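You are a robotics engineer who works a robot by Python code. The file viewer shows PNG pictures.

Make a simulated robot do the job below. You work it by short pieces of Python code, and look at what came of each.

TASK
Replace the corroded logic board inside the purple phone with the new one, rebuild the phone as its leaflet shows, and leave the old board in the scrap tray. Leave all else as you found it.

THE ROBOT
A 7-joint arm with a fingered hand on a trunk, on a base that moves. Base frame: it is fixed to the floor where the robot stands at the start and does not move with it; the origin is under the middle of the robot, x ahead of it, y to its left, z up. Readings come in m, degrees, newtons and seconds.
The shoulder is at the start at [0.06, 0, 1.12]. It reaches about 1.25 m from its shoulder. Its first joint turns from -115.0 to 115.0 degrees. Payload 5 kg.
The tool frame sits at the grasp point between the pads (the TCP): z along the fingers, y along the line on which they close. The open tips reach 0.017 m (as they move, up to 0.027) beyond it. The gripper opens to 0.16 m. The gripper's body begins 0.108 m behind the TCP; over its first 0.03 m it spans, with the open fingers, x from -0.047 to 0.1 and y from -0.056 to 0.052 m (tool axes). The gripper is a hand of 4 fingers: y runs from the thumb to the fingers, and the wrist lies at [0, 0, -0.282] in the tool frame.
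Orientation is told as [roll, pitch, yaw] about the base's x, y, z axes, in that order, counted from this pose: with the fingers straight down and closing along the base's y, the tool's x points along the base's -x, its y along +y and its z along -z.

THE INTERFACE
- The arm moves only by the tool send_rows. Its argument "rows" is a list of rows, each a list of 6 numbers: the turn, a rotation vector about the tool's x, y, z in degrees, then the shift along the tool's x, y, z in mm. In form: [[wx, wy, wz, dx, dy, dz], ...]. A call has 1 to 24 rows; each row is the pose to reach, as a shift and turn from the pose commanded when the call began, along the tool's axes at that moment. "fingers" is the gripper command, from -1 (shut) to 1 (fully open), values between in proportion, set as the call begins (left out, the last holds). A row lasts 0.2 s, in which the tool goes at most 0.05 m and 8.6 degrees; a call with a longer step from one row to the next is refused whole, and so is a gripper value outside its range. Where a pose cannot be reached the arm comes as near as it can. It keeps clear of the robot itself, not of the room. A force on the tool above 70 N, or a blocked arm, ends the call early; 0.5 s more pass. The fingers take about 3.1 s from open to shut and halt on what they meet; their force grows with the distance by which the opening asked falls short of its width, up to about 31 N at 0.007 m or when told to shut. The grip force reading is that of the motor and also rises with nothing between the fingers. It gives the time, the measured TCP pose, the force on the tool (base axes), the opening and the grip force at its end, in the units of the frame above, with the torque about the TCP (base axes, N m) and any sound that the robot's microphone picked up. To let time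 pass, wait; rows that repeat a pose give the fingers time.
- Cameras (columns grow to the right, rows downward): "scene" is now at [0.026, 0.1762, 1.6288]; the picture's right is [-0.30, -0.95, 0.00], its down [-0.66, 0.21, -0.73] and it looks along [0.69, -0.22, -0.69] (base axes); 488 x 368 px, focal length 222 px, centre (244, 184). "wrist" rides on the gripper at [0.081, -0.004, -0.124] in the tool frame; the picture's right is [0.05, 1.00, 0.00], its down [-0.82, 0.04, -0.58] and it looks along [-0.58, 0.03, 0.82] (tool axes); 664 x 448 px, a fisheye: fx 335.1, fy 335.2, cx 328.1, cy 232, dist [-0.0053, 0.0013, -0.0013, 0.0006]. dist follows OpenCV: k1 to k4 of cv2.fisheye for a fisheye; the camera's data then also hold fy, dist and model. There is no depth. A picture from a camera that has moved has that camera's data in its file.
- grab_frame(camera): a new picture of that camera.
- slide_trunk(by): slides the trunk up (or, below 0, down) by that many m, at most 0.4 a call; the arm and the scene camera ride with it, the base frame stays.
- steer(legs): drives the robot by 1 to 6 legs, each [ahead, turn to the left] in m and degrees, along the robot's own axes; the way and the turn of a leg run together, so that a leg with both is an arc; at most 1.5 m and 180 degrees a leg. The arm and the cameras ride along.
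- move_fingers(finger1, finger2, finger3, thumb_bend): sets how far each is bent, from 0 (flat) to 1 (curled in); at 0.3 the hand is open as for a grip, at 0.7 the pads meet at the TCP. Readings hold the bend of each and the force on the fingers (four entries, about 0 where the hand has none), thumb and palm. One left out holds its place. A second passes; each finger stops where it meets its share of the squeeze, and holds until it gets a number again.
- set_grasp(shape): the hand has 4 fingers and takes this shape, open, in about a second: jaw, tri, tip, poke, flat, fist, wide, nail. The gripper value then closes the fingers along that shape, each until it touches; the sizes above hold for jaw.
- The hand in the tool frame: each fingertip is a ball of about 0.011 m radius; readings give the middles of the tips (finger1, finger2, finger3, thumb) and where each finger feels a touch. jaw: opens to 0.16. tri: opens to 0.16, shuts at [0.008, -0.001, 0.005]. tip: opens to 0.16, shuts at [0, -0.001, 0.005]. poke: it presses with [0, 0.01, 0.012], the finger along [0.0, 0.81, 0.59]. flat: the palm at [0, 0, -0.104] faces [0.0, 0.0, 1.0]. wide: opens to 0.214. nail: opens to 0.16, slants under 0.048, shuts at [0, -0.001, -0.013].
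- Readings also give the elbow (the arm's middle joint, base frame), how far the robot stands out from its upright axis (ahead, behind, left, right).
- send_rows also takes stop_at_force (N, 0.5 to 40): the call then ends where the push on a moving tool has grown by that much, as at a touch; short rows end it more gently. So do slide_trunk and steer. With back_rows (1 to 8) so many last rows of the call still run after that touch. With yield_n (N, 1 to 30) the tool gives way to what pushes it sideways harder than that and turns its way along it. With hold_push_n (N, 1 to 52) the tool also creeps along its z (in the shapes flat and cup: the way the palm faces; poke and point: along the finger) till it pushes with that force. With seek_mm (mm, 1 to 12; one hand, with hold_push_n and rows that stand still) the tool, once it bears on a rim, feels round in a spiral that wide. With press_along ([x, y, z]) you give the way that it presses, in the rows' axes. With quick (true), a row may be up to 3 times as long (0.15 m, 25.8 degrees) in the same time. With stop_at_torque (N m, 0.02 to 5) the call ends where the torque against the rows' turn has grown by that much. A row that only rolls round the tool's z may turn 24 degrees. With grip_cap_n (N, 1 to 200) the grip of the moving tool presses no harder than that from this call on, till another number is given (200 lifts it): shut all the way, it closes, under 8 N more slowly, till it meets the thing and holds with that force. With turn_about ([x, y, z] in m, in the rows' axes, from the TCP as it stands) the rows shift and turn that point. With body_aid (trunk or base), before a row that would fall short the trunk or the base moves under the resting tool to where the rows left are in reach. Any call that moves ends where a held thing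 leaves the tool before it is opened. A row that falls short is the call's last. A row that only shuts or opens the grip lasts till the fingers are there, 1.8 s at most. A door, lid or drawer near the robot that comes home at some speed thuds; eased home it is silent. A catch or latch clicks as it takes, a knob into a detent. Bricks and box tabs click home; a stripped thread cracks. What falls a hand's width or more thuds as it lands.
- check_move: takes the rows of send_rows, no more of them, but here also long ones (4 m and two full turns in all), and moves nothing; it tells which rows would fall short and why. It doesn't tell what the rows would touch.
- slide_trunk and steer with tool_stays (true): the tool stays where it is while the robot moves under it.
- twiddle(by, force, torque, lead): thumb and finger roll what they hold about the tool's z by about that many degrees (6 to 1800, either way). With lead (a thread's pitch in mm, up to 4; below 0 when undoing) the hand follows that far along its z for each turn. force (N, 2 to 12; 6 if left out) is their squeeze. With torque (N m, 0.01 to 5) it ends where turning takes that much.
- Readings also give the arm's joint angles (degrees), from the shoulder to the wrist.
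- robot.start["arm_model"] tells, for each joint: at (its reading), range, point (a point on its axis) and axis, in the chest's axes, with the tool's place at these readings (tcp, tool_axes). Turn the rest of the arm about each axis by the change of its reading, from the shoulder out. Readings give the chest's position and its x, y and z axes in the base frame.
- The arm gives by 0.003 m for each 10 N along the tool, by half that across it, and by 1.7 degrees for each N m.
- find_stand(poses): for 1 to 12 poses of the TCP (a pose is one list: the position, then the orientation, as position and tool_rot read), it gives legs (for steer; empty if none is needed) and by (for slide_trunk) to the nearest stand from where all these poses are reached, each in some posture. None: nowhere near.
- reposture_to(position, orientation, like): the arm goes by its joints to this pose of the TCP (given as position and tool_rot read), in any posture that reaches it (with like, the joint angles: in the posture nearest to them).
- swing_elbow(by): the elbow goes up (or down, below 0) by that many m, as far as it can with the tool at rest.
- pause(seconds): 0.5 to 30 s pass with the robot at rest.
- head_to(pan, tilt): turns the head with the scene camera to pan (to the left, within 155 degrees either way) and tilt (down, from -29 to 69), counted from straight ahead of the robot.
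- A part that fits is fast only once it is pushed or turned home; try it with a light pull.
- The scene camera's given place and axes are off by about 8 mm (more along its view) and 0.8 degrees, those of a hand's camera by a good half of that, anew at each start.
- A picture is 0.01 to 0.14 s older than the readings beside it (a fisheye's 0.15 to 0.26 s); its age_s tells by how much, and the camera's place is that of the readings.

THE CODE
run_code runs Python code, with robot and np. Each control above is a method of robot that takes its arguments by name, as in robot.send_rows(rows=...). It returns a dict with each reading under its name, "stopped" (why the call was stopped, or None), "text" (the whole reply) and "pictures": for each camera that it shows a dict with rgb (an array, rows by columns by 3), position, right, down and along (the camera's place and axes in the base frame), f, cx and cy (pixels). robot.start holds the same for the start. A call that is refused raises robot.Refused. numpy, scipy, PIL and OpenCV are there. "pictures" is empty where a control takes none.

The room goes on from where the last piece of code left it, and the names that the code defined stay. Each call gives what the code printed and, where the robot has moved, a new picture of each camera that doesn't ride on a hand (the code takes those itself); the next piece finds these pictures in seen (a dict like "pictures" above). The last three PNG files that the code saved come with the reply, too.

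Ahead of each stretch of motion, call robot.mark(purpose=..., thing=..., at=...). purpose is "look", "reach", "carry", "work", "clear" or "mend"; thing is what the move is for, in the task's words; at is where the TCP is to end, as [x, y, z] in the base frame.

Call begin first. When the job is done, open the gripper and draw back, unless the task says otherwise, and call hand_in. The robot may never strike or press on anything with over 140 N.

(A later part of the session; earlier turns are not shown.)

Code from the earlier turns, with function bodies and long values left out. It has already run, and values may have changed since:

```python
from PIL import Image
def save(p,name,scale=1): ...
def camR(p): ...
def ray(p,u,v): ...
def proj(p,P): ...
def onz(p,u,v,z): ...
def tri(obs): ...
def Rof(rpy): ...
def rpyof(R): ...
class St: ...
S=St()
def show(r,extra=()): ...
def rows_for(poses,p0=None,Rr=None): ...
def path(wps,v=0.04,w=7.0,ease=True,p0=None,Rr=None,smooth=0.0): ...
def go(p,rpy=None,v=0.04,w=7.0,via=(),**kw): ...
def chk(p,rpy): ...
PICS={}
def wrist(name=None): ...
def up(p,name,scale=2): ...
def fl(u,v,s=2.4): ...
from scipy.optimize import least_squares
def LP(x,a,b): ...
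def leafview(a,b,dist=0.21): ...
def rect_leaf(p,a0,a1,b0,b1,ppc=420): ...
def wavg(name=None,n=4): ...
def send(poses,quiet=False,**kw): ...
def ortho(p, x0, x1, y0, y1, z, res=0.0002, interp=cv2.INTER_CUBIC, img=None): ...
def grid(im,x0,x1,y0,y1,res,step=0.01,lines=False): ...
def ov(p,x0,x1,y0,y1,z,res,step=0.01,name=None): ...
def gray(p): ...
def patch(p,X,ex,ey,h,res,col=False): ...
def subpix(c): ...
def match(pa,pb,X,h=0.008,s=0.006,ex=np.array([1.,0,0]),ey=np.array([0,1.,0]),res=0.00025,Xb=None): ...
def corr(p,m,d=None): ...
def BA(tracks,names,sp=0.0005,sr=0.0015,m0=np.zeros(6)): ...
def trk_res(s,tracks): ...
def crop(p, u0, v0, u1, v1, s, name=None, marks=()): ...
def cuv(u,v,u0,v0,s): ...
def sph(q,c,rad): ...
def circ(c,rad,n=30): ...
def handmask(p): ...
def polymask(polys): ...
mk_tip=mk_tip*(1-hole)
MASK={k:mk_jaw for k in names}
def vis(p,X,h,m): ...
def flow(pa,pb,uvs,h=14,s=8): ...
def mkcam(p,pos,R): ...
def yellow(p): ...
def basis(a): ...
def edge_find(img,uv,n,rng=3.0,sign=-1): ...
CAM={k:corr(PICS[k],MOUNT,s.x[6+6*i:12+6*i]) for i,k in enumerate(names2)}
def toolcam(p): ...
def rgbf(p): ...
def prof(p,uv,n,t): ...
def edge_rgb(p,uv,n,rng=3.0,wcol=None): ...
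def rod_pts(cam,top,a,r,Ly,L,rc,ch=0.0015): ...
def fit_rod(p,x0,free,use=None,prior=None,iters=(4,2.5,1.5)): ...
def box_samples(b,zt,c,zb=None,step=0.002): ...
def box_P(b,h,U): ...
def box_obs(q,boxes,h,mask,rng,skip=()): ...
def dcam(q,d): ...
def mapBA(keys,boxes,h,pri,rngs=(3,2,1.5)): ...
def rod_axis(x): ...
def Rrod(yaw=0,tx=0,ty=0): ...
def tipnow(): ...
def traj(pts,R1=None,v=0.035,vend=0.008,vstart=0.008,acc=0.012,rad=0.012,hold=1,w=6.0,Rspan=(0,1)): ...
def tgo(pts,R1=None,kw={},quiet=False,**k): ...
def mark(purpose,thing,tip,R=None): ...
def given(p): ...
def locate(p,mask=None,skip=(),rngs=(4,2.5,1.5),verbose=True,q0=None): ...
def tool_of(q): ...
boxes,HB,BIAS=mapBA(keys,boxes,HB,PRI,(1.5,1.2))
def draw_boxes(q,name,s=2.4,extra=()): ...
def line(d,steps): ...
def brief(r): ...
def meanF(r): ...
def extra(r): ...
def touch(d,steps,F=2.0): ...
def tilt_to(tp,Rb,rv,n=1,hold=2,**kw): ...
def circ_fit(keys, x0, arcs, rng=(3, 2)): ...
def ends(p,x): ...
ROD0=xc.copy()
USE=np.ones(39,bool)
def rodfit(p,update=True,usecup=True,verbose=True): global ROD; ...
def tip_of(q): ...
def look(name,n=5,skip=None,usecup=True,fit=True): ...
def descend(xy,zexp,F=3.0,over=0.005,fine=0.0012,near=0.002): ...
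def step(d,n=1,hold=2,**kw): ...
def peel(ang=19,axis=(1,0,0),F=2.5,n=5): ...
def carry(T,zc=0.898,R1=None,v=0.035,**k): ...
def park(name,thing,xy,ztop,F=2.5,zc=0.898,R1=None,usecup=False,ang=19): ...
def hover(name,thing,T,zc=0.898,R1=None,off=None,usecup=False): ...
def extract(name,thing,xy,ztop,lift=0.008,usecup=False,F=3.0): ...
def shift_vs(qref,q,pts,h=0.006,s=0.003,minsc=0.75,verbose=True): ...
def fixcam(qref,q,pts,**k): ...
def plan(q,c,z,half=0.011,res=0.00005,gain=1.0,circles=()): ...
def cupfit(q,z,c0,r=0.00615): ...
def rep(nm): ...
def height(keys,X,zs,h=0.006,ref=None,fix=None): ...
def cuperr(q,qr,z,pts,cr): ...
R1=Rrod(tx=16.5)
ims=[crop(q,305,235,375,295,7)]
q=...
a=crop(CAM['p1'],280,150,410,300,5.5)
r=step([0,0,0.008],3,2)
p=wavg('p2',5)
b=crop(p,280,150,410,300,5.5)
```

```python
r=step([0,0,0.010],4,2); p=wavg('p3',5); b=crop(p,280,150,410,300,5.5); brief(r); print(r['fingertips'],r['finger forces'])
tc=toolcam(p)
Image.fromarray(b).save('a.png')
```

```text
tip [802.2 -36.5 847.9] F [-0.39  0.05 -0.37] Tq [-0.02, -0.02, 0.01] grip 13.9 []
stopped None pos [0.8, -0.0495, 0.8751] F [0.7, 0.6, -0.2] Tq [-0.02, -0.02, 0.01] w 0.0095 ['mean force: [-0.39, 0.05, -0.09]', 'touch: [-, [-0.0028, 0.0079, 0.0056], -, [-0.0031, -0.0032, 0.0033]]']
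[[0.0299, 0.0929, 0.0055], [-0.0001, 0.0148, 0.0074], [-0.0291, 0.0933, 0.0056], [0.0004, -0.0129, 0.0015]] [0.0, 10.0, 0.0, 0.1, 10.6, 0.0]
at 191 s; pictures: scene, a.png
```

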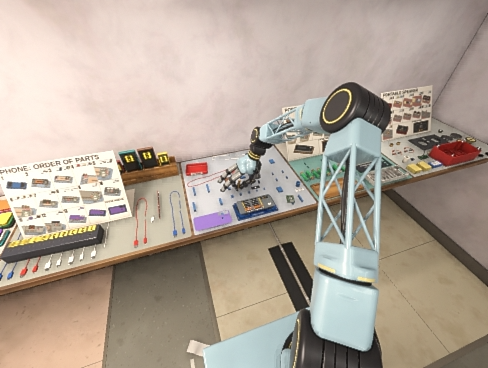

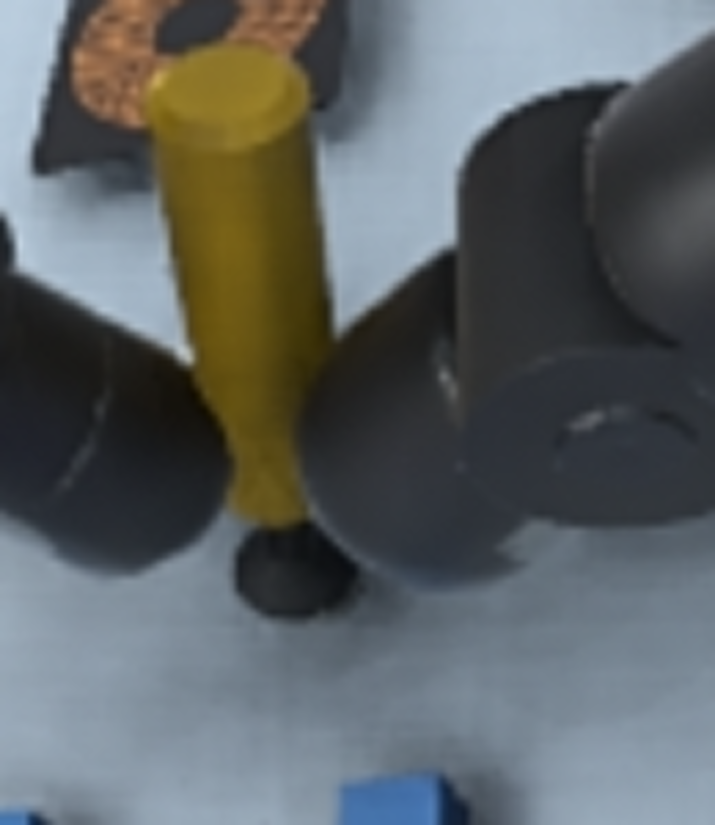

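```python
p=PICS['p3']; tc=toolcam(p)
ot,dt=ray(tc,*cuv(231,82,280,150,5.5)); ob,db=ray(tc,*cuv(297,570,280,150,5.5))
def f(x):
    T=ot+dt*x[0];B=ob+db*x[1];a=(B-T)/np.linalg.norm(B-T); P=T+a*(0.0045-T[2])/a[2]
    return [np.linalg.norm(B-T)-0.062,P[0]+0.0022]
x=least_squares(f,[0.14,0.18]).x; T=ot+dt*x[0];B=ob+db*x[1];a=(B-T)/0.062; print(T,B,np.degrees(a))
x0=ROD0.copy(); x0[:3]=T; x0[3:5]=a[:2]/a[2]
use=np.ones(39,bool); use[[4,5,6,11,12,13,21,22,26,27]]=False; use[[28,29]]=False
xr,ff,pts=fit_rod(p,x0,(0,1,2,3,4),use=use,prior=lambda y:np.array([(y[0]+y[3]*(0.0045-y[2])+0.0022)/0.0005])); print(xr,np.round(ff,1),xr[:3]+rod_axis(xr)*xr[7],np.degrees(np.arctan(xr[3:5])))
crop(tc,290,150,380,275,8,'a.png',[pts]);
```

```text
[-0.0071  0.0066 -0.0339] [0.0007 0.0016 0.0274] [ 7.2503 -4.6227 56.6469]
[-0.0075  0.0073 -0.034   0.135  -0.0891  0.0061  0.0468  0.062   0.0061] [ 0.2  0.4  0.1 -0.2  nan  nan  nan -0.5  0.2  0.7 -0.1  nan  nan  nan  nan  0.4  0.2 -0.4 -0.3 -0.3  0.4  nan  nan -0.2 -0.  -0.4  nan  nan  nan
  nan  nan -0.4  0.3  0.   0.4  0.   0.1 -0.  -0.2] [0.0008 0.0019 0.0273] [ 7.6899 -5.0905]
at 191 s; pictures: a.png
```

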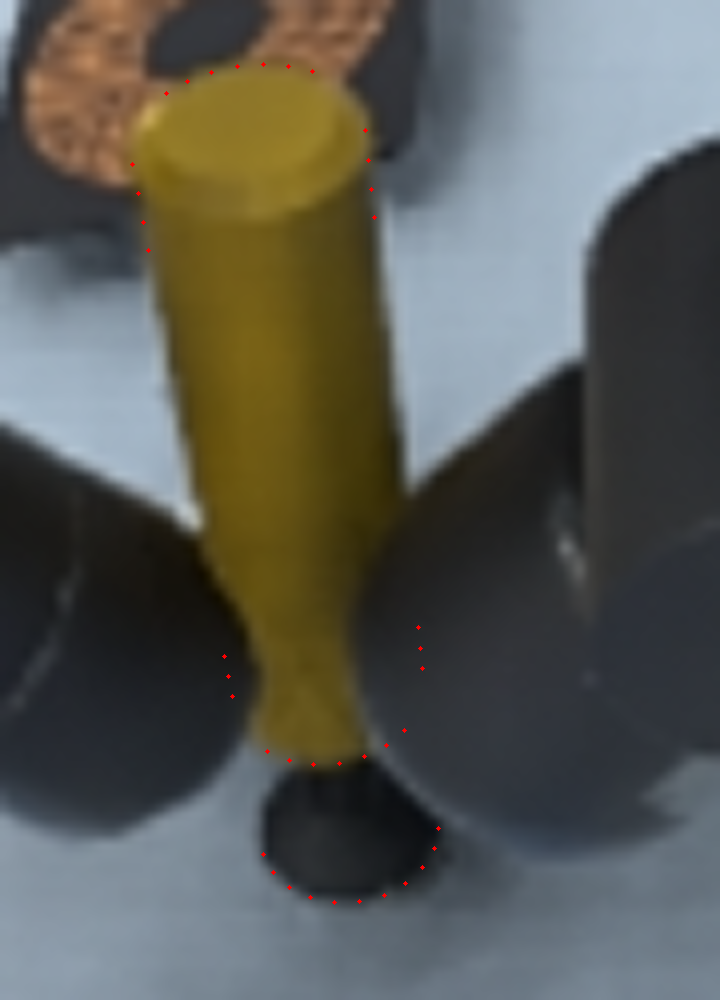

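```python
ROD=xr.copy(); ROD[4]=-0.085; S.ax=rod_axis(ROD); S.tip=ROD[:3]+S.ax*ROD[7]
q=CAM['p3']=locate(PICS['p3'],skip=S.skip); t,a=tip_of(q); S.off=t-tipnow(); print(t,np.degrees(a[:2]),S.off)
USE2=use.copy()
def look2(name,px=-0.0022):
    global ROD
    p=wavg(name,5); MASK[name]=mk_tip
    x,ff,pts=fit_rod(p,ROD,(0,1,2,3,4),use=USE2,prior=lambda y:np.array([(y[0]+y[3]*(0.0045-y[2])-px)/0.0005])); ROD=x; S.ax=rod_axis(x); S.tip=x[:3]+S.ax*x[7]
    q=CAM[name]=locate(p,skip=S.skip); t,a=tip_of(q); S.off=t-tipnow(); q['tipw']=t; q['axw']=a
    print(name,'rod',np.round(S.tip*1000,2),np.round(np.degrees(x[3:5]),2),'tip',np.round(t*1000,2),'lean',np.round(np.degrees(a[:2]),2),[l for l in S.last['text'].split('\n') if l.startswith('touch')]); return q
R1=Rrod(); print(rpyof(R1))
robot.mark(purpose='mend',thing='the suction lifter',at=list(map(float,np.array([0.798,-0.036,0.845])-R1@S.tip)))
r=tgo([np.array([0.798,-0.036,0.850])-S.off],R1,quiet=True,hold=2,w=5)
q=look2('u0')
r=descend((0.798,-0.036),0.8449,F=1.5,fine=0.0008,over=0.004)
q=look2('u1'); crop(q,290,150,380,285,7,'a.png');
```

```text
loc n 220 med 0.202 d [-0.87 -2.19  2.08] [-0.14 -0.09  0.21]
[ 0.7997 -0.0388  0.8528] [-5.3818 17.0693] [-0.0015  0.0003  0.0021]
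[ 4.8585 -7.6626 -0.3256]
loc n 188 med 0.219 d [-0.87 -2.67  1.16] [ 0.2  -0.29  0.14]
u0 rod [ 0.86  1.12 26.36] [ 8.01 -6.76] tip [797.74 -37.31 850.35] lean [-0.34 -1.68] ['touch: [-, [-0.0034, 0.0084, 0.0056], -, [-0.0045, -0.0031, 0.0024]]']
descend: stopped in row 3:  of 9 tip [799.5 -36.  845.8] F [-0.6, 0.2, 0.4] 13.9 []
loc n 177 med 0.236 d [-2.01 -2.56  2.58] [-0.02 -0.21  0.25]
u1 rod [ 1.87  0.15 25.2 ] [10.23 -8.1 ] tip [797.28 -37.24 848.81] lean [-2.48 -3.12] ['touch: [-, [-0.0045, 0.0079, 0.0068], -, [-0.004, -0.0034, 0.0028]]']
at 194 s; pictures: scene, a.png
```

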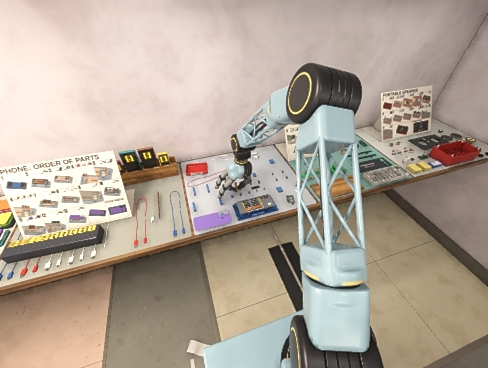

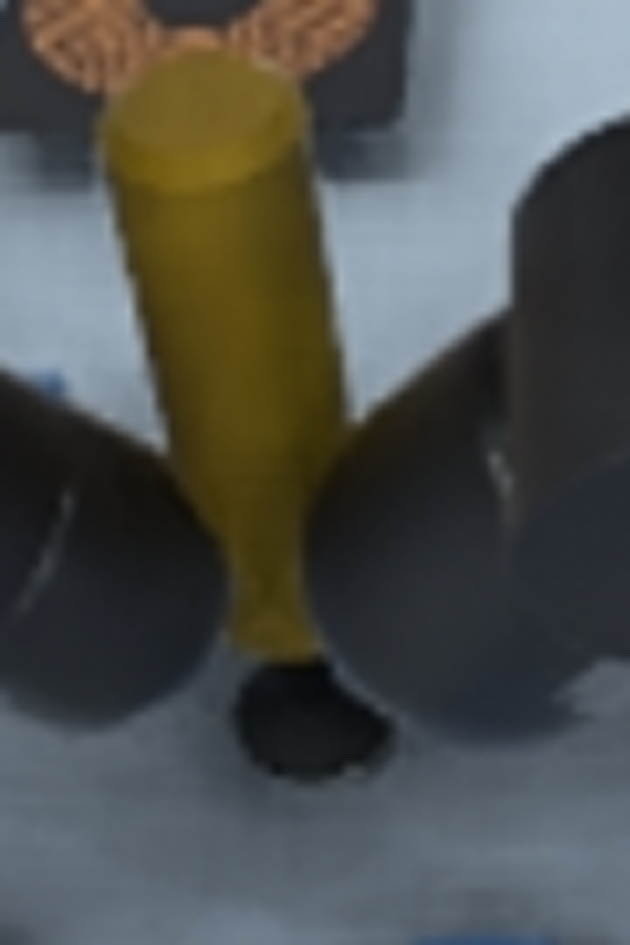

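```python
p=PICS['u1']; q=CAM['u1']; pt,Rt=tool_of(q)
for px in (-0.0035,-0.0043,-0.005):
    x0=ROD.copy(); dx=px-(x0[0]+x0[3]*(0.0045-x0[2])); o=toolcam(p)['position']; sc=1+dx/(-0.0022-o[0]); x0[:3]=o+(x0[:3]-o)*sc
    x,ff,pts=fit_rod(p,x0,(0,1,2,3,4),use=USE2,prior=lambda y:np.array([(y[0]+y[3]*(0.0045-y[2])-px)/0.0002])); a=rod_axis(x); tip=x[:3]+a*x[7]
    print(px,np.round(tip*1000,2),np.degrees(x[3:5]),(pt+Rt@tip)*1000,np.degrees((Rt@a)[:2]),np.nanmedian(abs(ff)))
    if px==-0.0043: xk=x.copy()
print(S.last['fingertips'],S.last['finger forces'],S.last['width'])
```

```text
-0.0035 [ 0.77  0.71 26.75] [10.7384 -7.8165] [798.569  -36.5613 847.4713] [-2.9744 -2.8394] 0.4132368567839547
-0.0043 [ 0.3   0.86 27.37] [11.1074 -7.7785] [799.1177 -36.3663 846.9338] [-3.3274 -2.7976] 0.2808500337471447
-0.005 [-0.01  0.88 28.01] [11.5391 -7.8458] [799.5033 -36.2976 846.3425] [-3.7375 -2.8562] 0.3834647008932351
[[0.0311, 0.0939, 0.005], [0.0008, 0.0158, 0.0065], [-0.0299, 0.094, 0.0042], [-0.0002, -0.0123, 0.0003]] [0.0, 10.2, 0.0, 0.0, 10.6, 0.1] 0.0099
at 194 s; pictures: none, as the robot has not moved
```

```python
ROD=xk.copy(); S.ax=rod_axis(ROD); S.tip=ROD[:3]+S.ax*ROD[7]
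tp=tipnow()+[0,0,-0.0017]; Rb=S.R.copy()
r=tilt_to(tp,Rb,[3.4,-3.8,0],2,0)
r=send([(S.p,S.R)]*3,fingers=-0.76,quiet=True); brief(r)
p=wavg('u2',5); q=CAM['u2']=locate(p,skip=S.skip); crop(q,280,140,400,290,6,'a.png');
```

```text
[3.4, -3.8, 0] F [ 0.2  -0.3   2.12] Tq [-0.01, -0.05, 0.01] []
stopped None pos [0.7953, -0.0393, 0.8687] F [-0.4, -0.2, -0.1] Tq [0.03, 0.0, -0.02] w 0.0184 ['mean force: [-0.06, 0.0, 0.84]']
loc n 189 med 0.215 d [-1.99 -2.47 -0.04] [-0.06 -0.15  0.18]
at 198 s; pictures: scene, a.png
```

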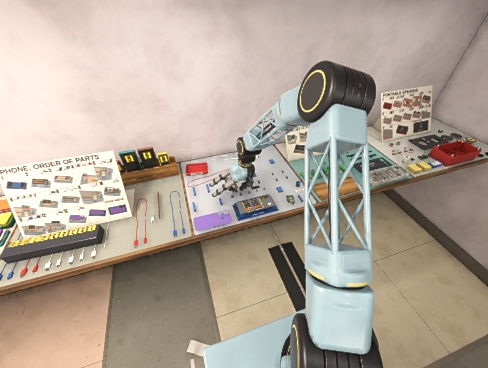

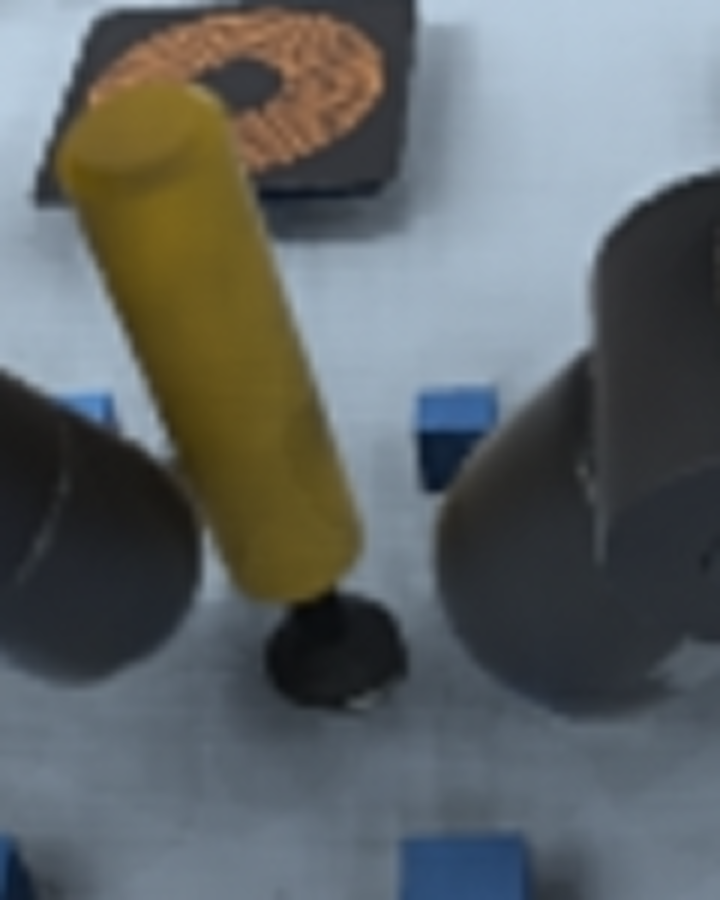

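```python
def fit_standing(name,uv_top,uv_cup,zb=0.8452):
    p=PICS[name]; q=CAM[name]; pt,Rt=tool_of(q)
    B=onz(q,*uv_cup,zb); o,d=ray(q,*uv_top); w=o-B; b=w@d; t=-b-np.sqrt(max(b*b-(w@w-0.062**2),0)); T=o+d*t
    a=Rt.T@(B-T)/0.062; x0=ROD0.copy(); x0[:3]=Rt.T@(T-pt); x0[3:5]=a[:2]/a[2]
    x,ff,pts=fit_rod(p,x0,(0,1,2,3,4),prior=lambda y:np.array([((pt+Rt@(y[:3]+rod_axis(y)*y[7]))[2]-zb)/0.0002]))
    a=rod_axis(x); tip=x[:3]+a*x[7]; print('tool tip',tip*1000,'in-hand',np.degrees(np.arctan(x[3:5])),'world tip',(pt+Rt@tip)*1000,'lean',np.degrees((Rt@a)[:2]),'med',np.nanmedian(abs(ff)))
    return x,pts
xs,pts=fit_standing('u2',cuv(138,128,280,140,6),cuv(337,660,280,140,6))
crop(toolcam(PICS['u2']),280,140,400,290,6,'a.png',[pts]); r=S.last; print(r['fingertips'],r['finger forces'],r['tool_rot'])
a=rod_axis(xs)
for ft in (r['fingertips'][1],r['fingertips'][3]):
    v=np.array(ft)+[0.0025,0.0012,0.0]-xs[:3]; v-=a*(v@a); print(v*1000,np.linalg.norm(v)*1000)
```

```text
tool tip [-1.6304  0.6531 26.6346] in-hand [  9.728  -14.4126] world tip [801.2942 -36.9011 845.6126] lean [ 1.879 -6.278] med 0.22875534835021627
[[0.0292, 0.1228, -0.0138], [0.0002, 0.0195, 0.0071], [-0.0294, 0.1233, -0.0137], [0.0006, -0.0216, 0.004]] [0.0, 0.1, 0.1, 0.0, 0.0, 0.1] [8.1, -11.3, -1.2]
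[ 8.0776 14.4296  2.3235] 16.699092365548005
[  7.299  -24.9036  -7.6513] 27.055682690111656
at 198 s; pictures: a.png
```

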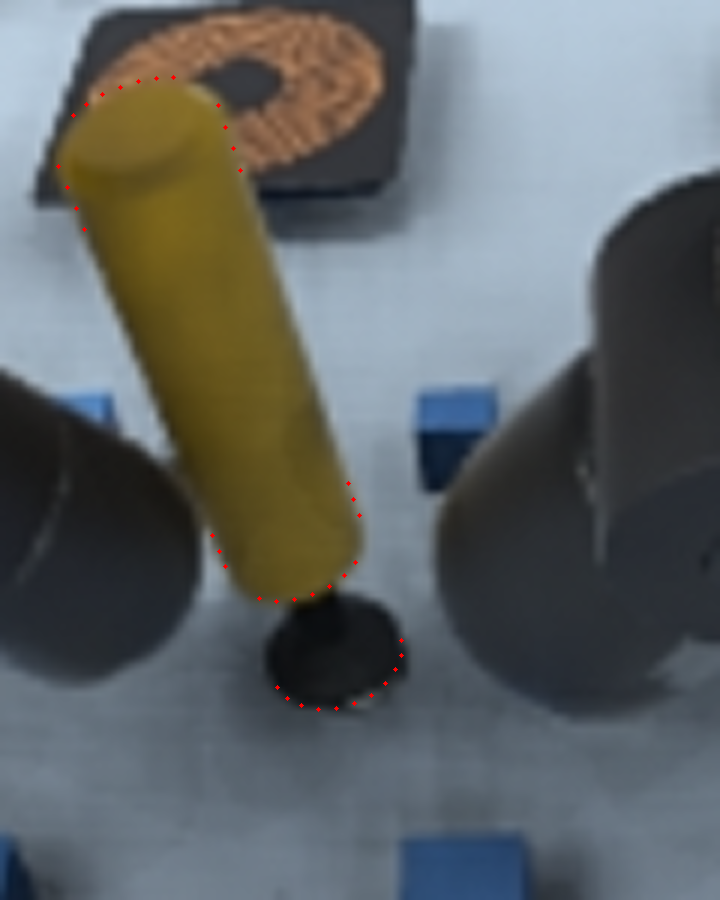

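```python
r=step([0,-0.0022,0],4,4)
p=wavg('u3',5); q=CAM['u3']=locate(p,skip=S.skip); crop(q,280,140,400,290,6,'a.png');
```

```text
tip [800.2 -38.4 843.2] F [-0.22  0.27 -0.27] Tq [-0.03, 0.01, -0.02] grip 0.0 []
loc n 187 med 0.208 d [-1.14 -1.39  1.56] [-0.18 -0.16  0.16]
at 200 s; pictures: scene, a.png
```

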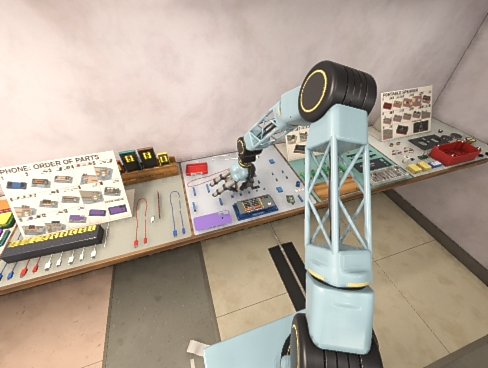

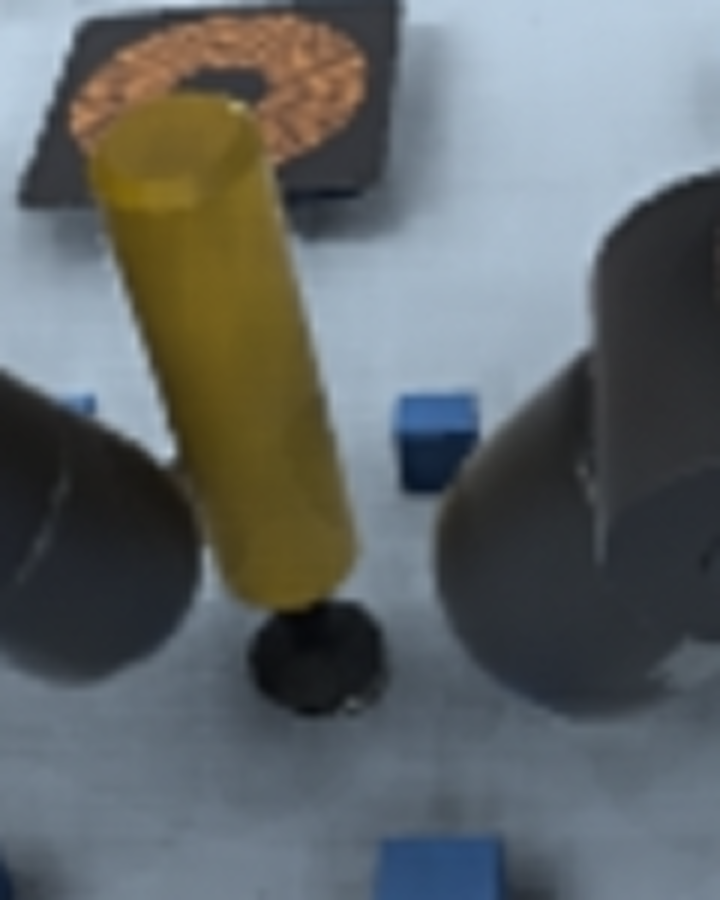

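```python
xs,pts=fit_standing('u3',cuv(176,138,280,140,6),cuv(318,665,280,140,6),0.845)
crop(toolcam(PICS['u3']),280,140,400,290,6,'a.png',[pts]); r=S.last; print(r['fingertips'],r['finger forces'],r['tool_rot'])
a=rod_axis(xs)
for ft in (r['fingertips'][1],r['fingertips'][3]):
    v=np.array(ft)+[0.0025,0.0012,0.0]-xs[:3]; v-=a*(v@a); print(v*1000,np.linalg.norm(v)*1000)
```

```text
tool tip [-1.8735  2.2058 28.1755] in-hand [  7.9469 -10.0205] world tip [801.3742 -37.175  845.0991] lean [ 3.5798 -2.0043] med 0.17263012155566698
[[0.0299, 0.1248, -0.0145], [0.0002, 0.0195, 0.0071], [-0.03, 0.1235, -0.0151], [0.0006, -0.0216, 0.004]] [0.1, 0.0, 0.1, 0.0, 0.0, 0.0] [8.1, -11.3, -1.2]
[ 7.7229 14.5078  1.4854] 16.50232482766674
[  7.5625 -25.8828  -5.6291] 27.54632179234092
at 200 s; pictures: a.png
```

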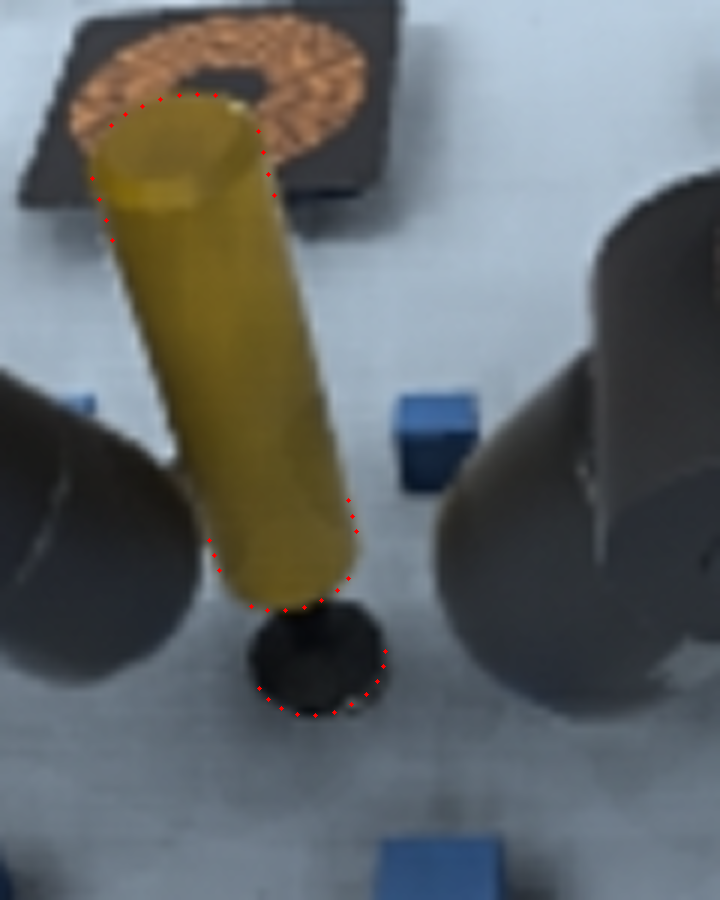

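```python
def stand_look(name):
    global xs
    p=wavg(name,5); q=CAM[name]=locate(p,skip=S.skip,verbose=False); tc=toolcam(p); a=rod_axis(xs)
    x,ff,_=fit_rod(p,xs,(0,1,2,3,4),prior=lambda y:np.array([(y[2]-xs[2])/0.001]),iters=(7,4,2.5))
    xs,pts=fit_standing(name,*ends(p,x),0.845); a=rod_axis(xs); r=S.last
    for ft in (r['fingertips'][1],r['fingertips'][3]):
        v=np.array(ft)+[0.0025,0.0012,0.0]-xs[:3]; v-=a*(v@a); print('   ball',np.round(v*1000,1),round(np.linalg.norm(v)*1000,1))
    crop(tc,280,140,400,300,6,'a.png',[pts]); return q
r=step([0.0013,-0.0006,0],3,4); q=stand_look('u4')
```

```text
tip [801.5 -39.  843.2] F [-0.04 -0.19 -0.12] Tq [0.01, -0.03, 0.02] grip 0.1 []
tool tip [-0.9402  2.5548 27.85  ] in-hand [10.5281 -9.4211] world tip [801.7603 -37.2289 845.0861] lean [ 1.0404 -1.3567] med 0.12529080415201854
   ball [ 7.7 14.5  1. ] 16.5
   ball [  7.4 -26.   -5.7] 27.6
at 201 s; pictures: scene, a.png
```

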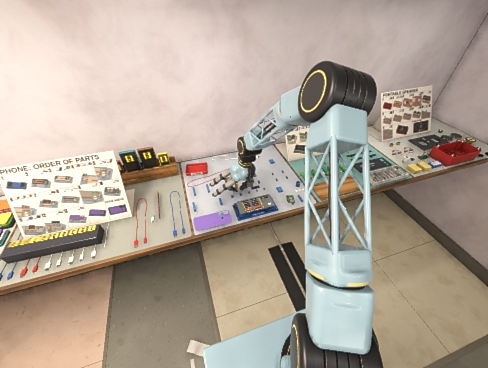

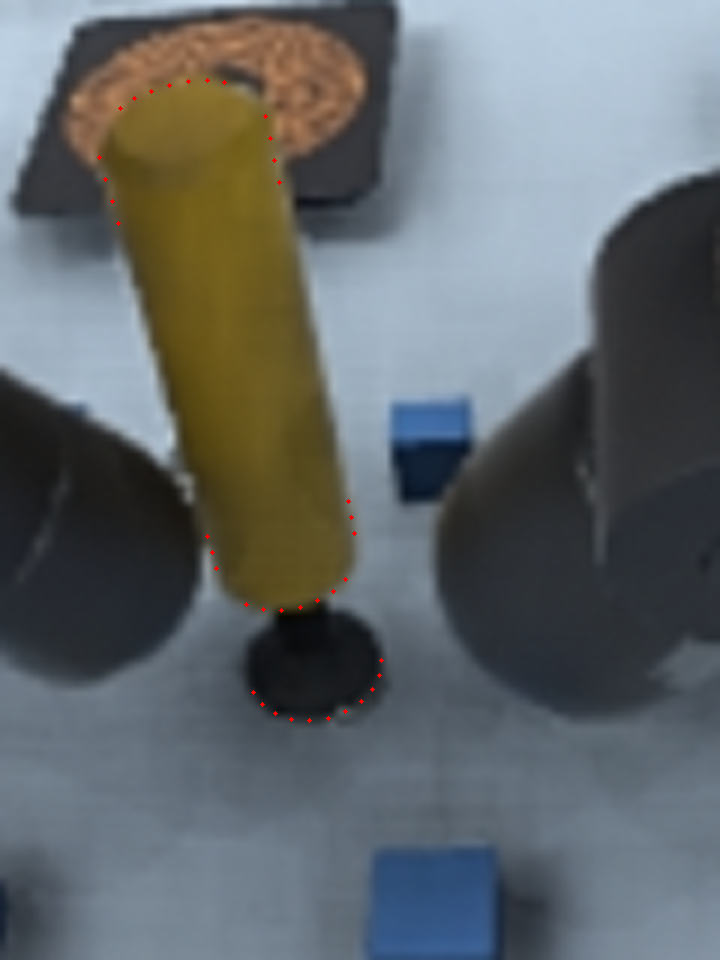

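```python
r=step([-0.0006,0.0014,0],3,4); q=stand_look('u5')
```

```text
tip [800.9 -37.6 843.2] F [ 0.13 -0.08 -0.62] Tq [0.0, 0.03, -0.01] grip 0.0 []
tool tip [-1.4645  2.1001 27.7228] in-hand [  8.7471 -10.2368] world tip [801.2414 -37.3581 845.0179] lean [ 2.7707 -2.2195] med 0.2170598751263445
   ball [ 7.6 14.6  1.5] 16.5
   ball [  7.3 -25.7  -5.8] 27.4
at 203 s; pictures: scene, a.png
```

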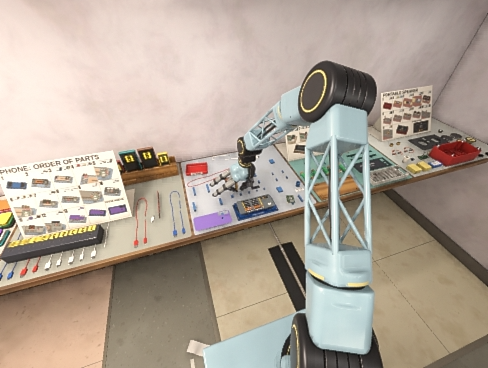

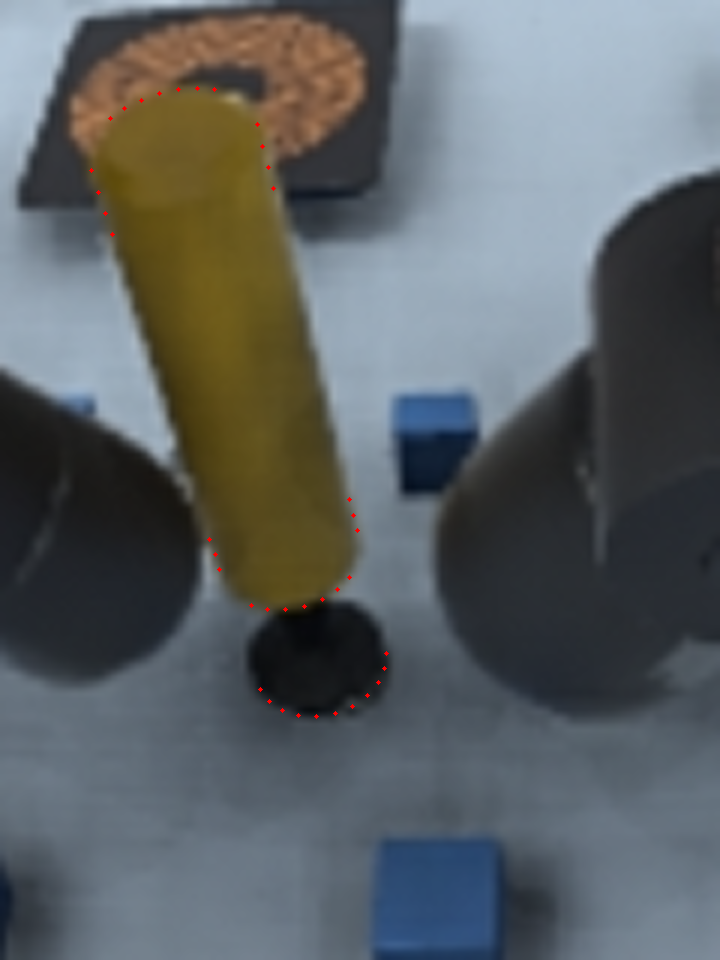

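```python
print(S.p,rpyof(S.R),S.tip,S.ax,S.off)
print(ROD, xs)
print(S.last['text'])
```

```text
[ 0.7958 -0.0424  0.8697] [  8.3467 -11.427   -0.9045] [0.0003 0.0009 0.0274] [ 0.1886 -0.1321  0.9731] [-0.0011 -0.0001  0.002 ]
[-0.0114  0.0091 -0.033   0.1939 -0.1358  0.0061  0.0468  0.062   0.0061] [-0.0108  0.013  -0.0326  0.1539 -0.1806  0.0061  0.0468  0.062   0.0061]
clock: 202.8
position: [0.7962, -0.0421, 0.8696]
tool_rot: [8.1, -11.3, -1.2]
force: [-0.4, 0.5, -0.1]
mean force: [0.13, -0.08, -0.34]
ft_torque: [0.0, 0.03, -0.01]
width: 0.0184
finger_force: 0.0
shape: tip
bend: [0.02, 0.65, 0.02, 0.65]
finger forces: [0.0, 0.0, 0.1, 0.1, 0.0, 0.0]
fingertips: [[0.0299, 0.1248, -0.0145], [0.0002, 0.0195, 0.0071], [-0.03, 0.1235, -0.0151], [0.0006, -0.0216, 0.004]]
joint angles: [25.3, 43.5, 25.5, 99.7, -15.8, 30.1, -84.4]
elbow: [0.4039, -0.1413, 1.4556]
joints allow a turn about the tool's z of: [320.0, -120.0]
trunk travel left (down, up): [-0.475, 0.515]
robot x, y, heading: [-0.0022, 0.0031, -0.1]
stands out: [0.835, 0.31, 0.35, 0.35]
chest position: [0.0004, 0.0011, 1.1191]
chest axes: [[1.0, 0.0, -0.0001], [0.0, 1.0, 0.0], [0.0001, 0.0, 1.0]]
head pan, tilt: [-17.7, 43.5]
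at 203 s; pictures: none, as the robot has not moved
```

```python
print(np.round(boxes,4))
p=wavg('now',3); up(p,'b.png',2.0)
```

```text
[[ 0.8888 -0.1654  0.0253  0.0136]
 [ 0.8883 -0.0241  0.0253  0.0255]
 [ 0.8882 -0.0976  0.0115  0.0294]
 [ 0.8277 -0.1673  0.0181  0.007 ]
 [ 0.8268 -0.0061  0.0106  0.0126]
 [ 0.8267 -0.0477  0.0057  0.0072]
 [ 0.8267 -0.0853  0.0065  0.0056]
 [ 0.8264 -0.1235  0.007   0.0073]
 [ 0.7705 -0.0059  0.0122  0.0116]
 [ 0.7705 -0.0496  0.01    0.0097]
 [ 0.7709 -0.175   0.0082  0.0057]
 [ 0.7704 -0.0934  0.0081  0.0075]
 [ 0.7711 -0.1343  0.0059  0.0073]
 [ 0.8646  0.1659  0.055   0.0099]
 [ 0.8647  0.0962  0.0553  0.0098]
 [ 0.7604  0.1842  0.0528  0.0104]
 [ 0.7525  0.0568  0.0376  0.0099]
 [ 0.6543  0.1666  0.0556  0.0099]
 [ 0.6542  0.0671  0.0554  0.0099]
 [ 0.9692 -0.3017  0.0315  0.0237]
 [ 0.8654 -0.3213  0.0142  0.0061]
 [ 0.8654 -0.2617  0.0135  0.006 ]
 [ 0.8139 -0.2629  0.0145  0.0094]
 [ 0.8136 -0.321   0.0161  0.0066]
 [ 0.7409 -0.2462  0.0316  0.0236]
 [ 0.6535 -0.3154  0.0433  0.0079]]
at 203 s; pictures: b.png
```

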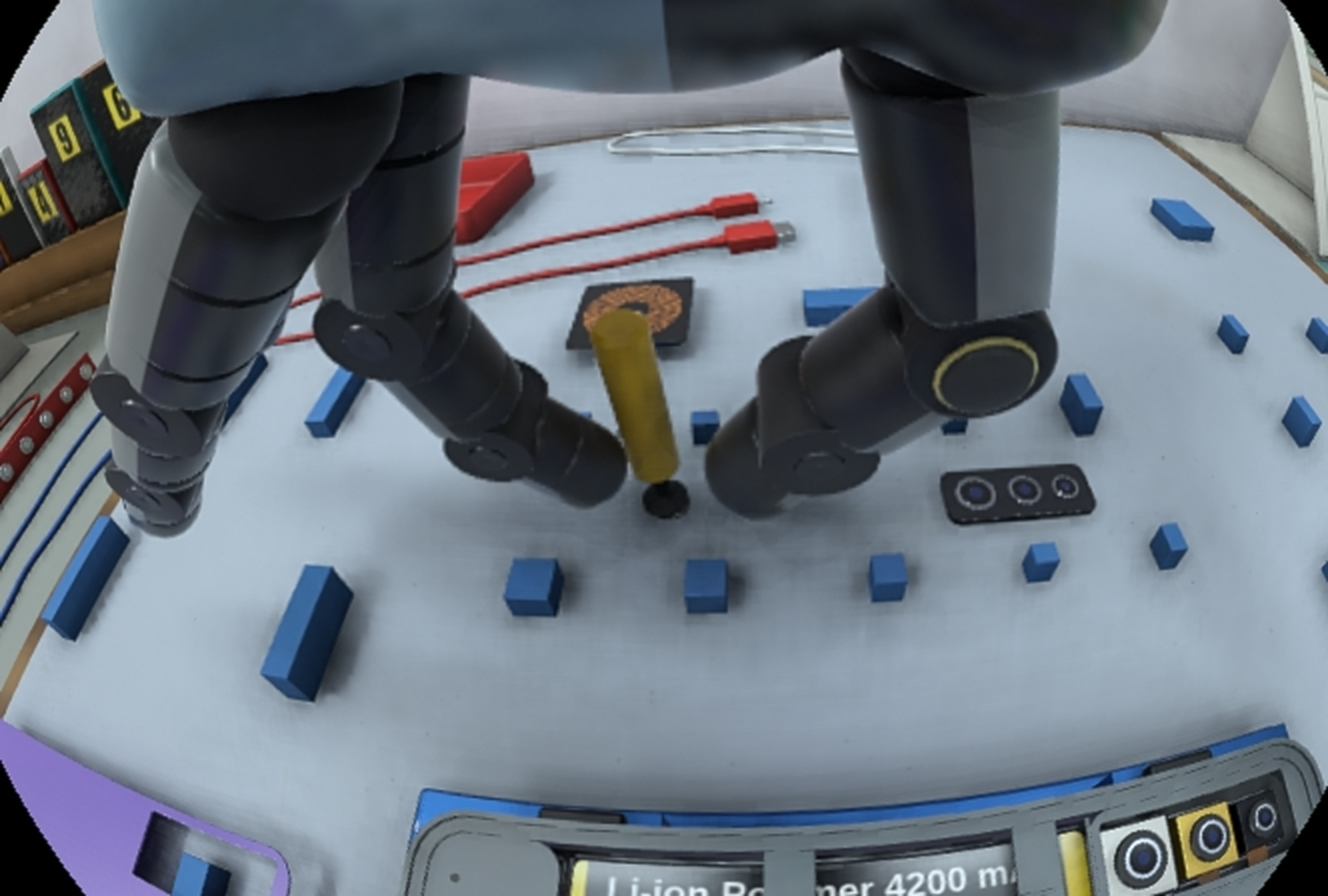

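```python
robot.mark(purpose='mend',thing='suction lifter',at=[float(a) for a in np.round(S.p,4)])
r=robot.move_fingers(thumb_bend=0.697); S.last=r
print(r['fingertips'],r['bend'] if 'bend' in r else '',r['width'],extra(r))
ft=np.array(r['fingertips']); print('D',np.linalg.norm(ft[1]-ft[3])*1000)
q=stand_look('st_a')
```

```text
[[0.0299, 0.1248, -0.0145], [0.0002, 0.0195, 0.0071], [-0.03, 0.1235, -0.0151], [-0.0001, -0.015, 0.0045]] [0.02, 0.65, 0.02, 0.69] 0.1291 []
D 34.59913293711275
tool tip [-1.344   2.0554 27.3906] in-hand [  8.416  -10.1258] world tip [801.1041 -37.4227 845.2571] lean [ 3.0951 -2.1232] med 0.1982194432241107
   ball [ 7.3 14.7  1.6] 16.5
   ball [  6.5 -19.2  -4.4] 20.7
at 204 s; pictures: scene, a.png
```

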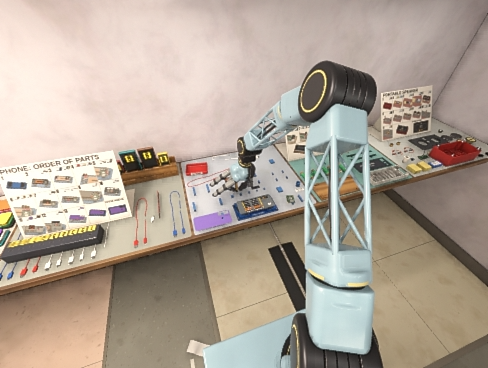

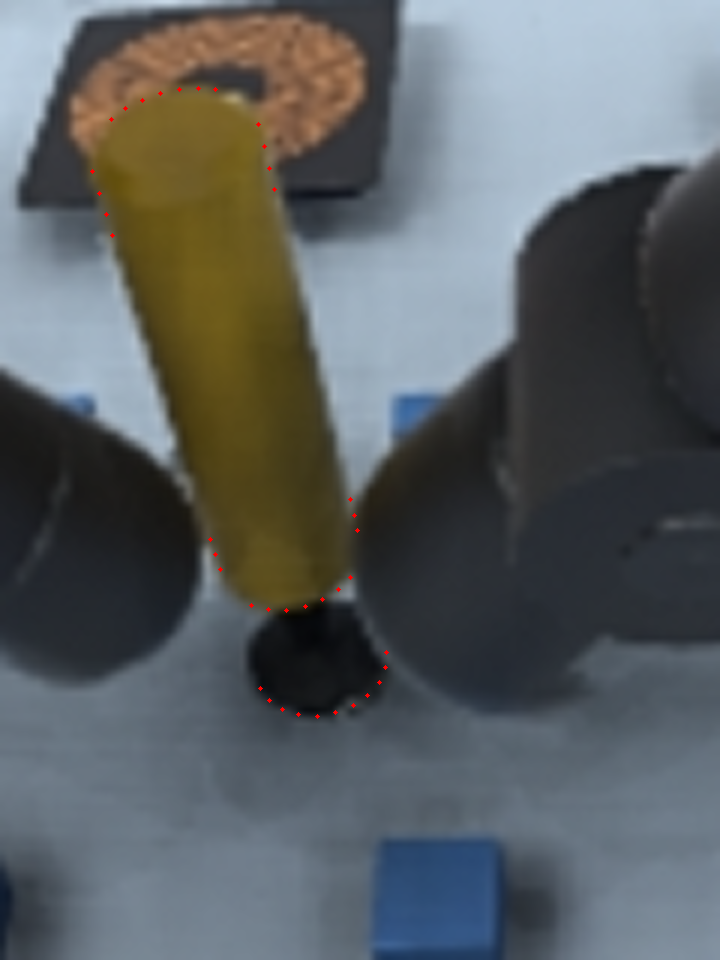

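```python
def mf(**k):
    r=robot.move_fingers(**k); S.last=r; ft=np.array(r['fingertips'])
    print('f2',ft[1]*1000,'th',ft[3]*1000,'D %.1f'%(np.linalg.norm(ft[1]-ft[3])*1000),[l for l in r['text'].split('\n') if l.startswith(('bend','finger forces','touch'))],extra(r)); return r
r=mf(thumb_bend=0.717)
q=stand_look('st_b')
```

```text
f2 [ 0.2 19.5  7.1] th [ -0.4 -11.8   3.3] D 31.5 ['bend: [0.02, 0.65, 0.02, 0.7]', 'finger forces: [0.0, 0.2, 0.1, 0.0, 0.4, 0.1]'] []
tool tip [-1.8783  3.0037 27.6538] in-hand [  8.107  -10.4715] world tip [801.6937 -36.5218 845.2465] lean [ 3.4111 -2.4604] med 0.22935498525436002
   ball [ 7.7 13.6  1.4] 15.7
   ball [  6.9 -17.3  -4.2] 19.1
at 205 s; pictures: scene, a.png
```

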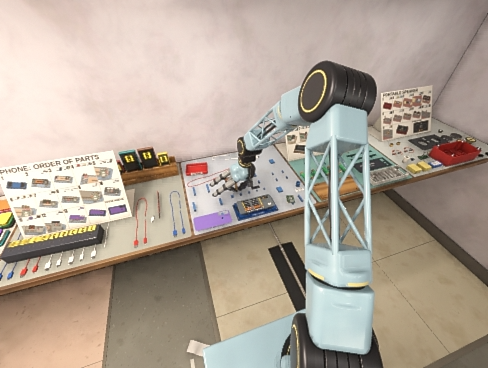

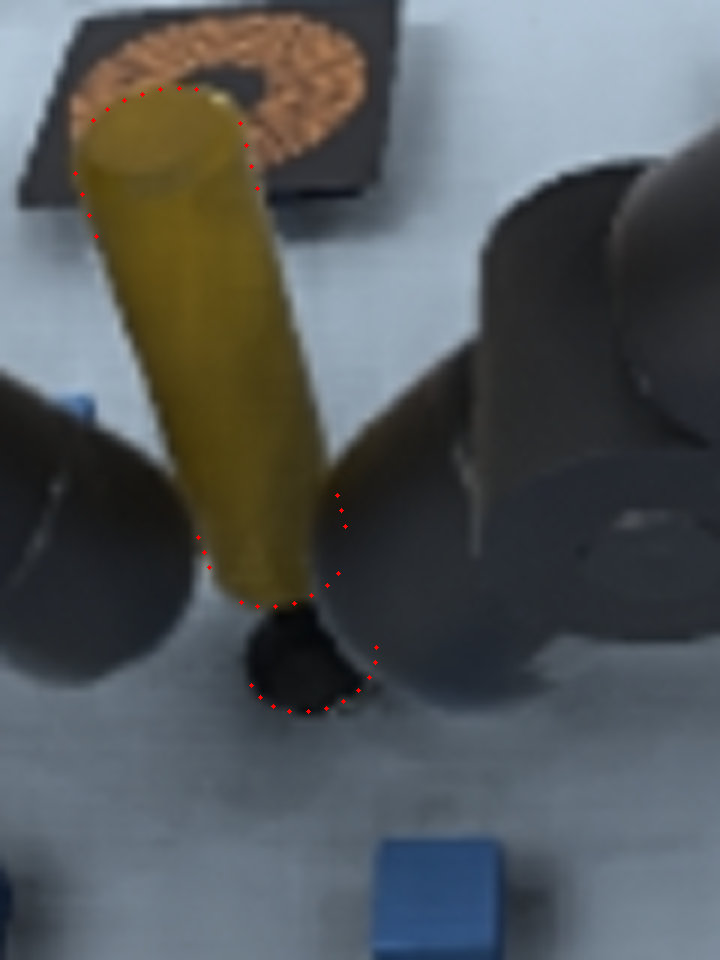

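```python
BASE=np.array([0.8011,-0.0374,0.8452])
def lean_look(name,l0=None,use=None):
    """fit only the lean of the standing rod; its foot is fixed"""
    global xs
    p=wavg(name,5); q=CAM[name]=locate(p,skip=S.skip,verbose=False); tc=toolcam(p); pt,Rt=tool_of(q)
    def mk(l,B):
        aw=np.array([l[0],l[1],-1.]); aw/=np.linalg.norm(aw); a=Rt.T@aw; x=ROD0.copy(); x[:3]=Rt.T@(B-pt)-a*0.062; x[3:5]=a[:2]/a[2]; return x
    # coarse search on the yellow mask
    im=p['rgb'].astype(float); yel=((im[...,0]+im[...,1])/2-im[...,2]>18)&(im[...,0]-im[...,1]<32)
    best=None
    for lx in np.radians(np.arange(-12,20,0.5)):
        for ly in np.radians(np.arange(-12,12,0.5)):
            x=mk((np.tan(lx),np.tan(ly)),BASE); a=rod_axis(x); o,i=rod_pts(tc,x[:3],a,*x[5:9]); uo=proj(tc,o[:13]); n=uo-proj(tc,i[:13]); n/=np.linalg.norm(n,axis=1)[:,None]
            A=np.round(uo-1.2*n).astype(int); B_=np.round(uo+1.2*n).astype(int); s=yel[A[:,1],A[:,0]].sum()-yel[B_[:,1],B_[:,0]].sum()
            if best is None or s>best[0]: best=(s,x)
    u=np.ones(len(USE),bool) if use is None else use
    x,ff,pts=fit_rod(p,best[1],(0,1,2,3,4),use=u,iters=(2.5,1.5),prior=lambda y:(pt+Rt@(y[:3]+rod_axis(y)*y[7])-BASE)/np.array([0.0001,0.0001,0.00005]))
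    xs=x; a=rod_axis(x); tip=x[:3]+a*x[7]
    print('score',best[0],'tool tip',np.round(tip*1000,1),'in-hand',np.round(np.degrees(np.arctan(x[3:5])),1),'foot',np.round((pt+Rt@tip)*1000,1),'lean (to robot, to -y)',np.round(np.degrees((Rt@a)[:2]),1),'med %.2f'%np.nanmedian(abs(ff)))
    for ft in (S.last['fingertips'][1],S.last['fingertips'][3]):
        v=np.array(ft)+[0.0025,0.0012,0.0]-x[:3]; h=x[7]-v@a; v-=a*(v@a); print('   ball',np.round(v*1000,1),round(np.linalg.norm(v)*1000,1),'height %.1f'%(h*1000))
    crop(tc,280,130,400,300,6,'a.png',[pts]); return q
q=lean_look('st_b2')
print(np.round(np.c_[663-proj(toolcam(PICS['st_b2']),rod_pts(toolcam(PICS['st_b2']),xs[:3],rod_axis(xs),*xs[5:9])[0])[:,0],447-proj(toolcam(PICS['st_b2']),rod_pts(toolcam(PICS['st_b2']),xs[:3],rod_axis(xs),*xs[5:9])[0])[:,1]]).astype(int).tolist(),USE.astype(int))
robot.mark(purpose='mend',thing='suction lifter',at=[float(a) for a in np.round(S.p+[-0.0003,-0.0004,0.008],4)])
r=step([-0.0003,-0.0004,0.008],5,3)
q=lean_look('st_c')
```

```text
score 11 tool tip [-1.8  2.9 27.7] in-hand [  7.7 -10.5] foot [801.6 -36.7 845.2] lean (to robot, to -y) [ 3.9 -2.5] med 0.23
   ball [ 7.5 13.7  1.5] 15.7 height 22.7
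   ball [  6.7 -17.2  -4.1] 18.9 height 20.8
[[292, 169], [293, 173], [295, 176], [296, 180], [313, 229], [314, 232], [315, 234], [320, 161], [321, 164], [322, 168], [323, 171], [336, 222], [337, 225], [337, 227], [312, 155], [309, 155], [306, 155], [303, 156], [300, 157], [297, 158], [295, 160], [336, 235], [334, 237], [332, 239], [329, 240], [326, 241], [323, 241], [320, 240], [343, 247], [342, 250], [341, 252], [340, 255], [337, 256], [334, 258], [331, 258], [328, 258], [325, 257], [323, 256], [322, 254]] [1 1 1 1 1 1 1 1 1 1 1 0 0 0 1 1 1 1 1 1 1 1 1 1 1 1 1 1 1 1 1 1 1 1 1 1 1 1 1]
tip [800.6 -38.  851.2] F [-0.3  -0.22 -0.7 ] Tq [-0.03, -0.03, -0.01] grip 0.1 []
score 10 tool tip [-0.3  0.7 36. ] in-hand [ 11.1 -11.7] foot [801.7 -37.2 845.2] lean (to robot, to -y) [ 0.5 -3.5] med 0.49
   ball [ 8.9 13.8  1.1] 16.5 height 31.2
   ball [  8.5 -15.8  -4.9] 18.6 height 29.7
at 206 s; pictures: scene, a.png
```

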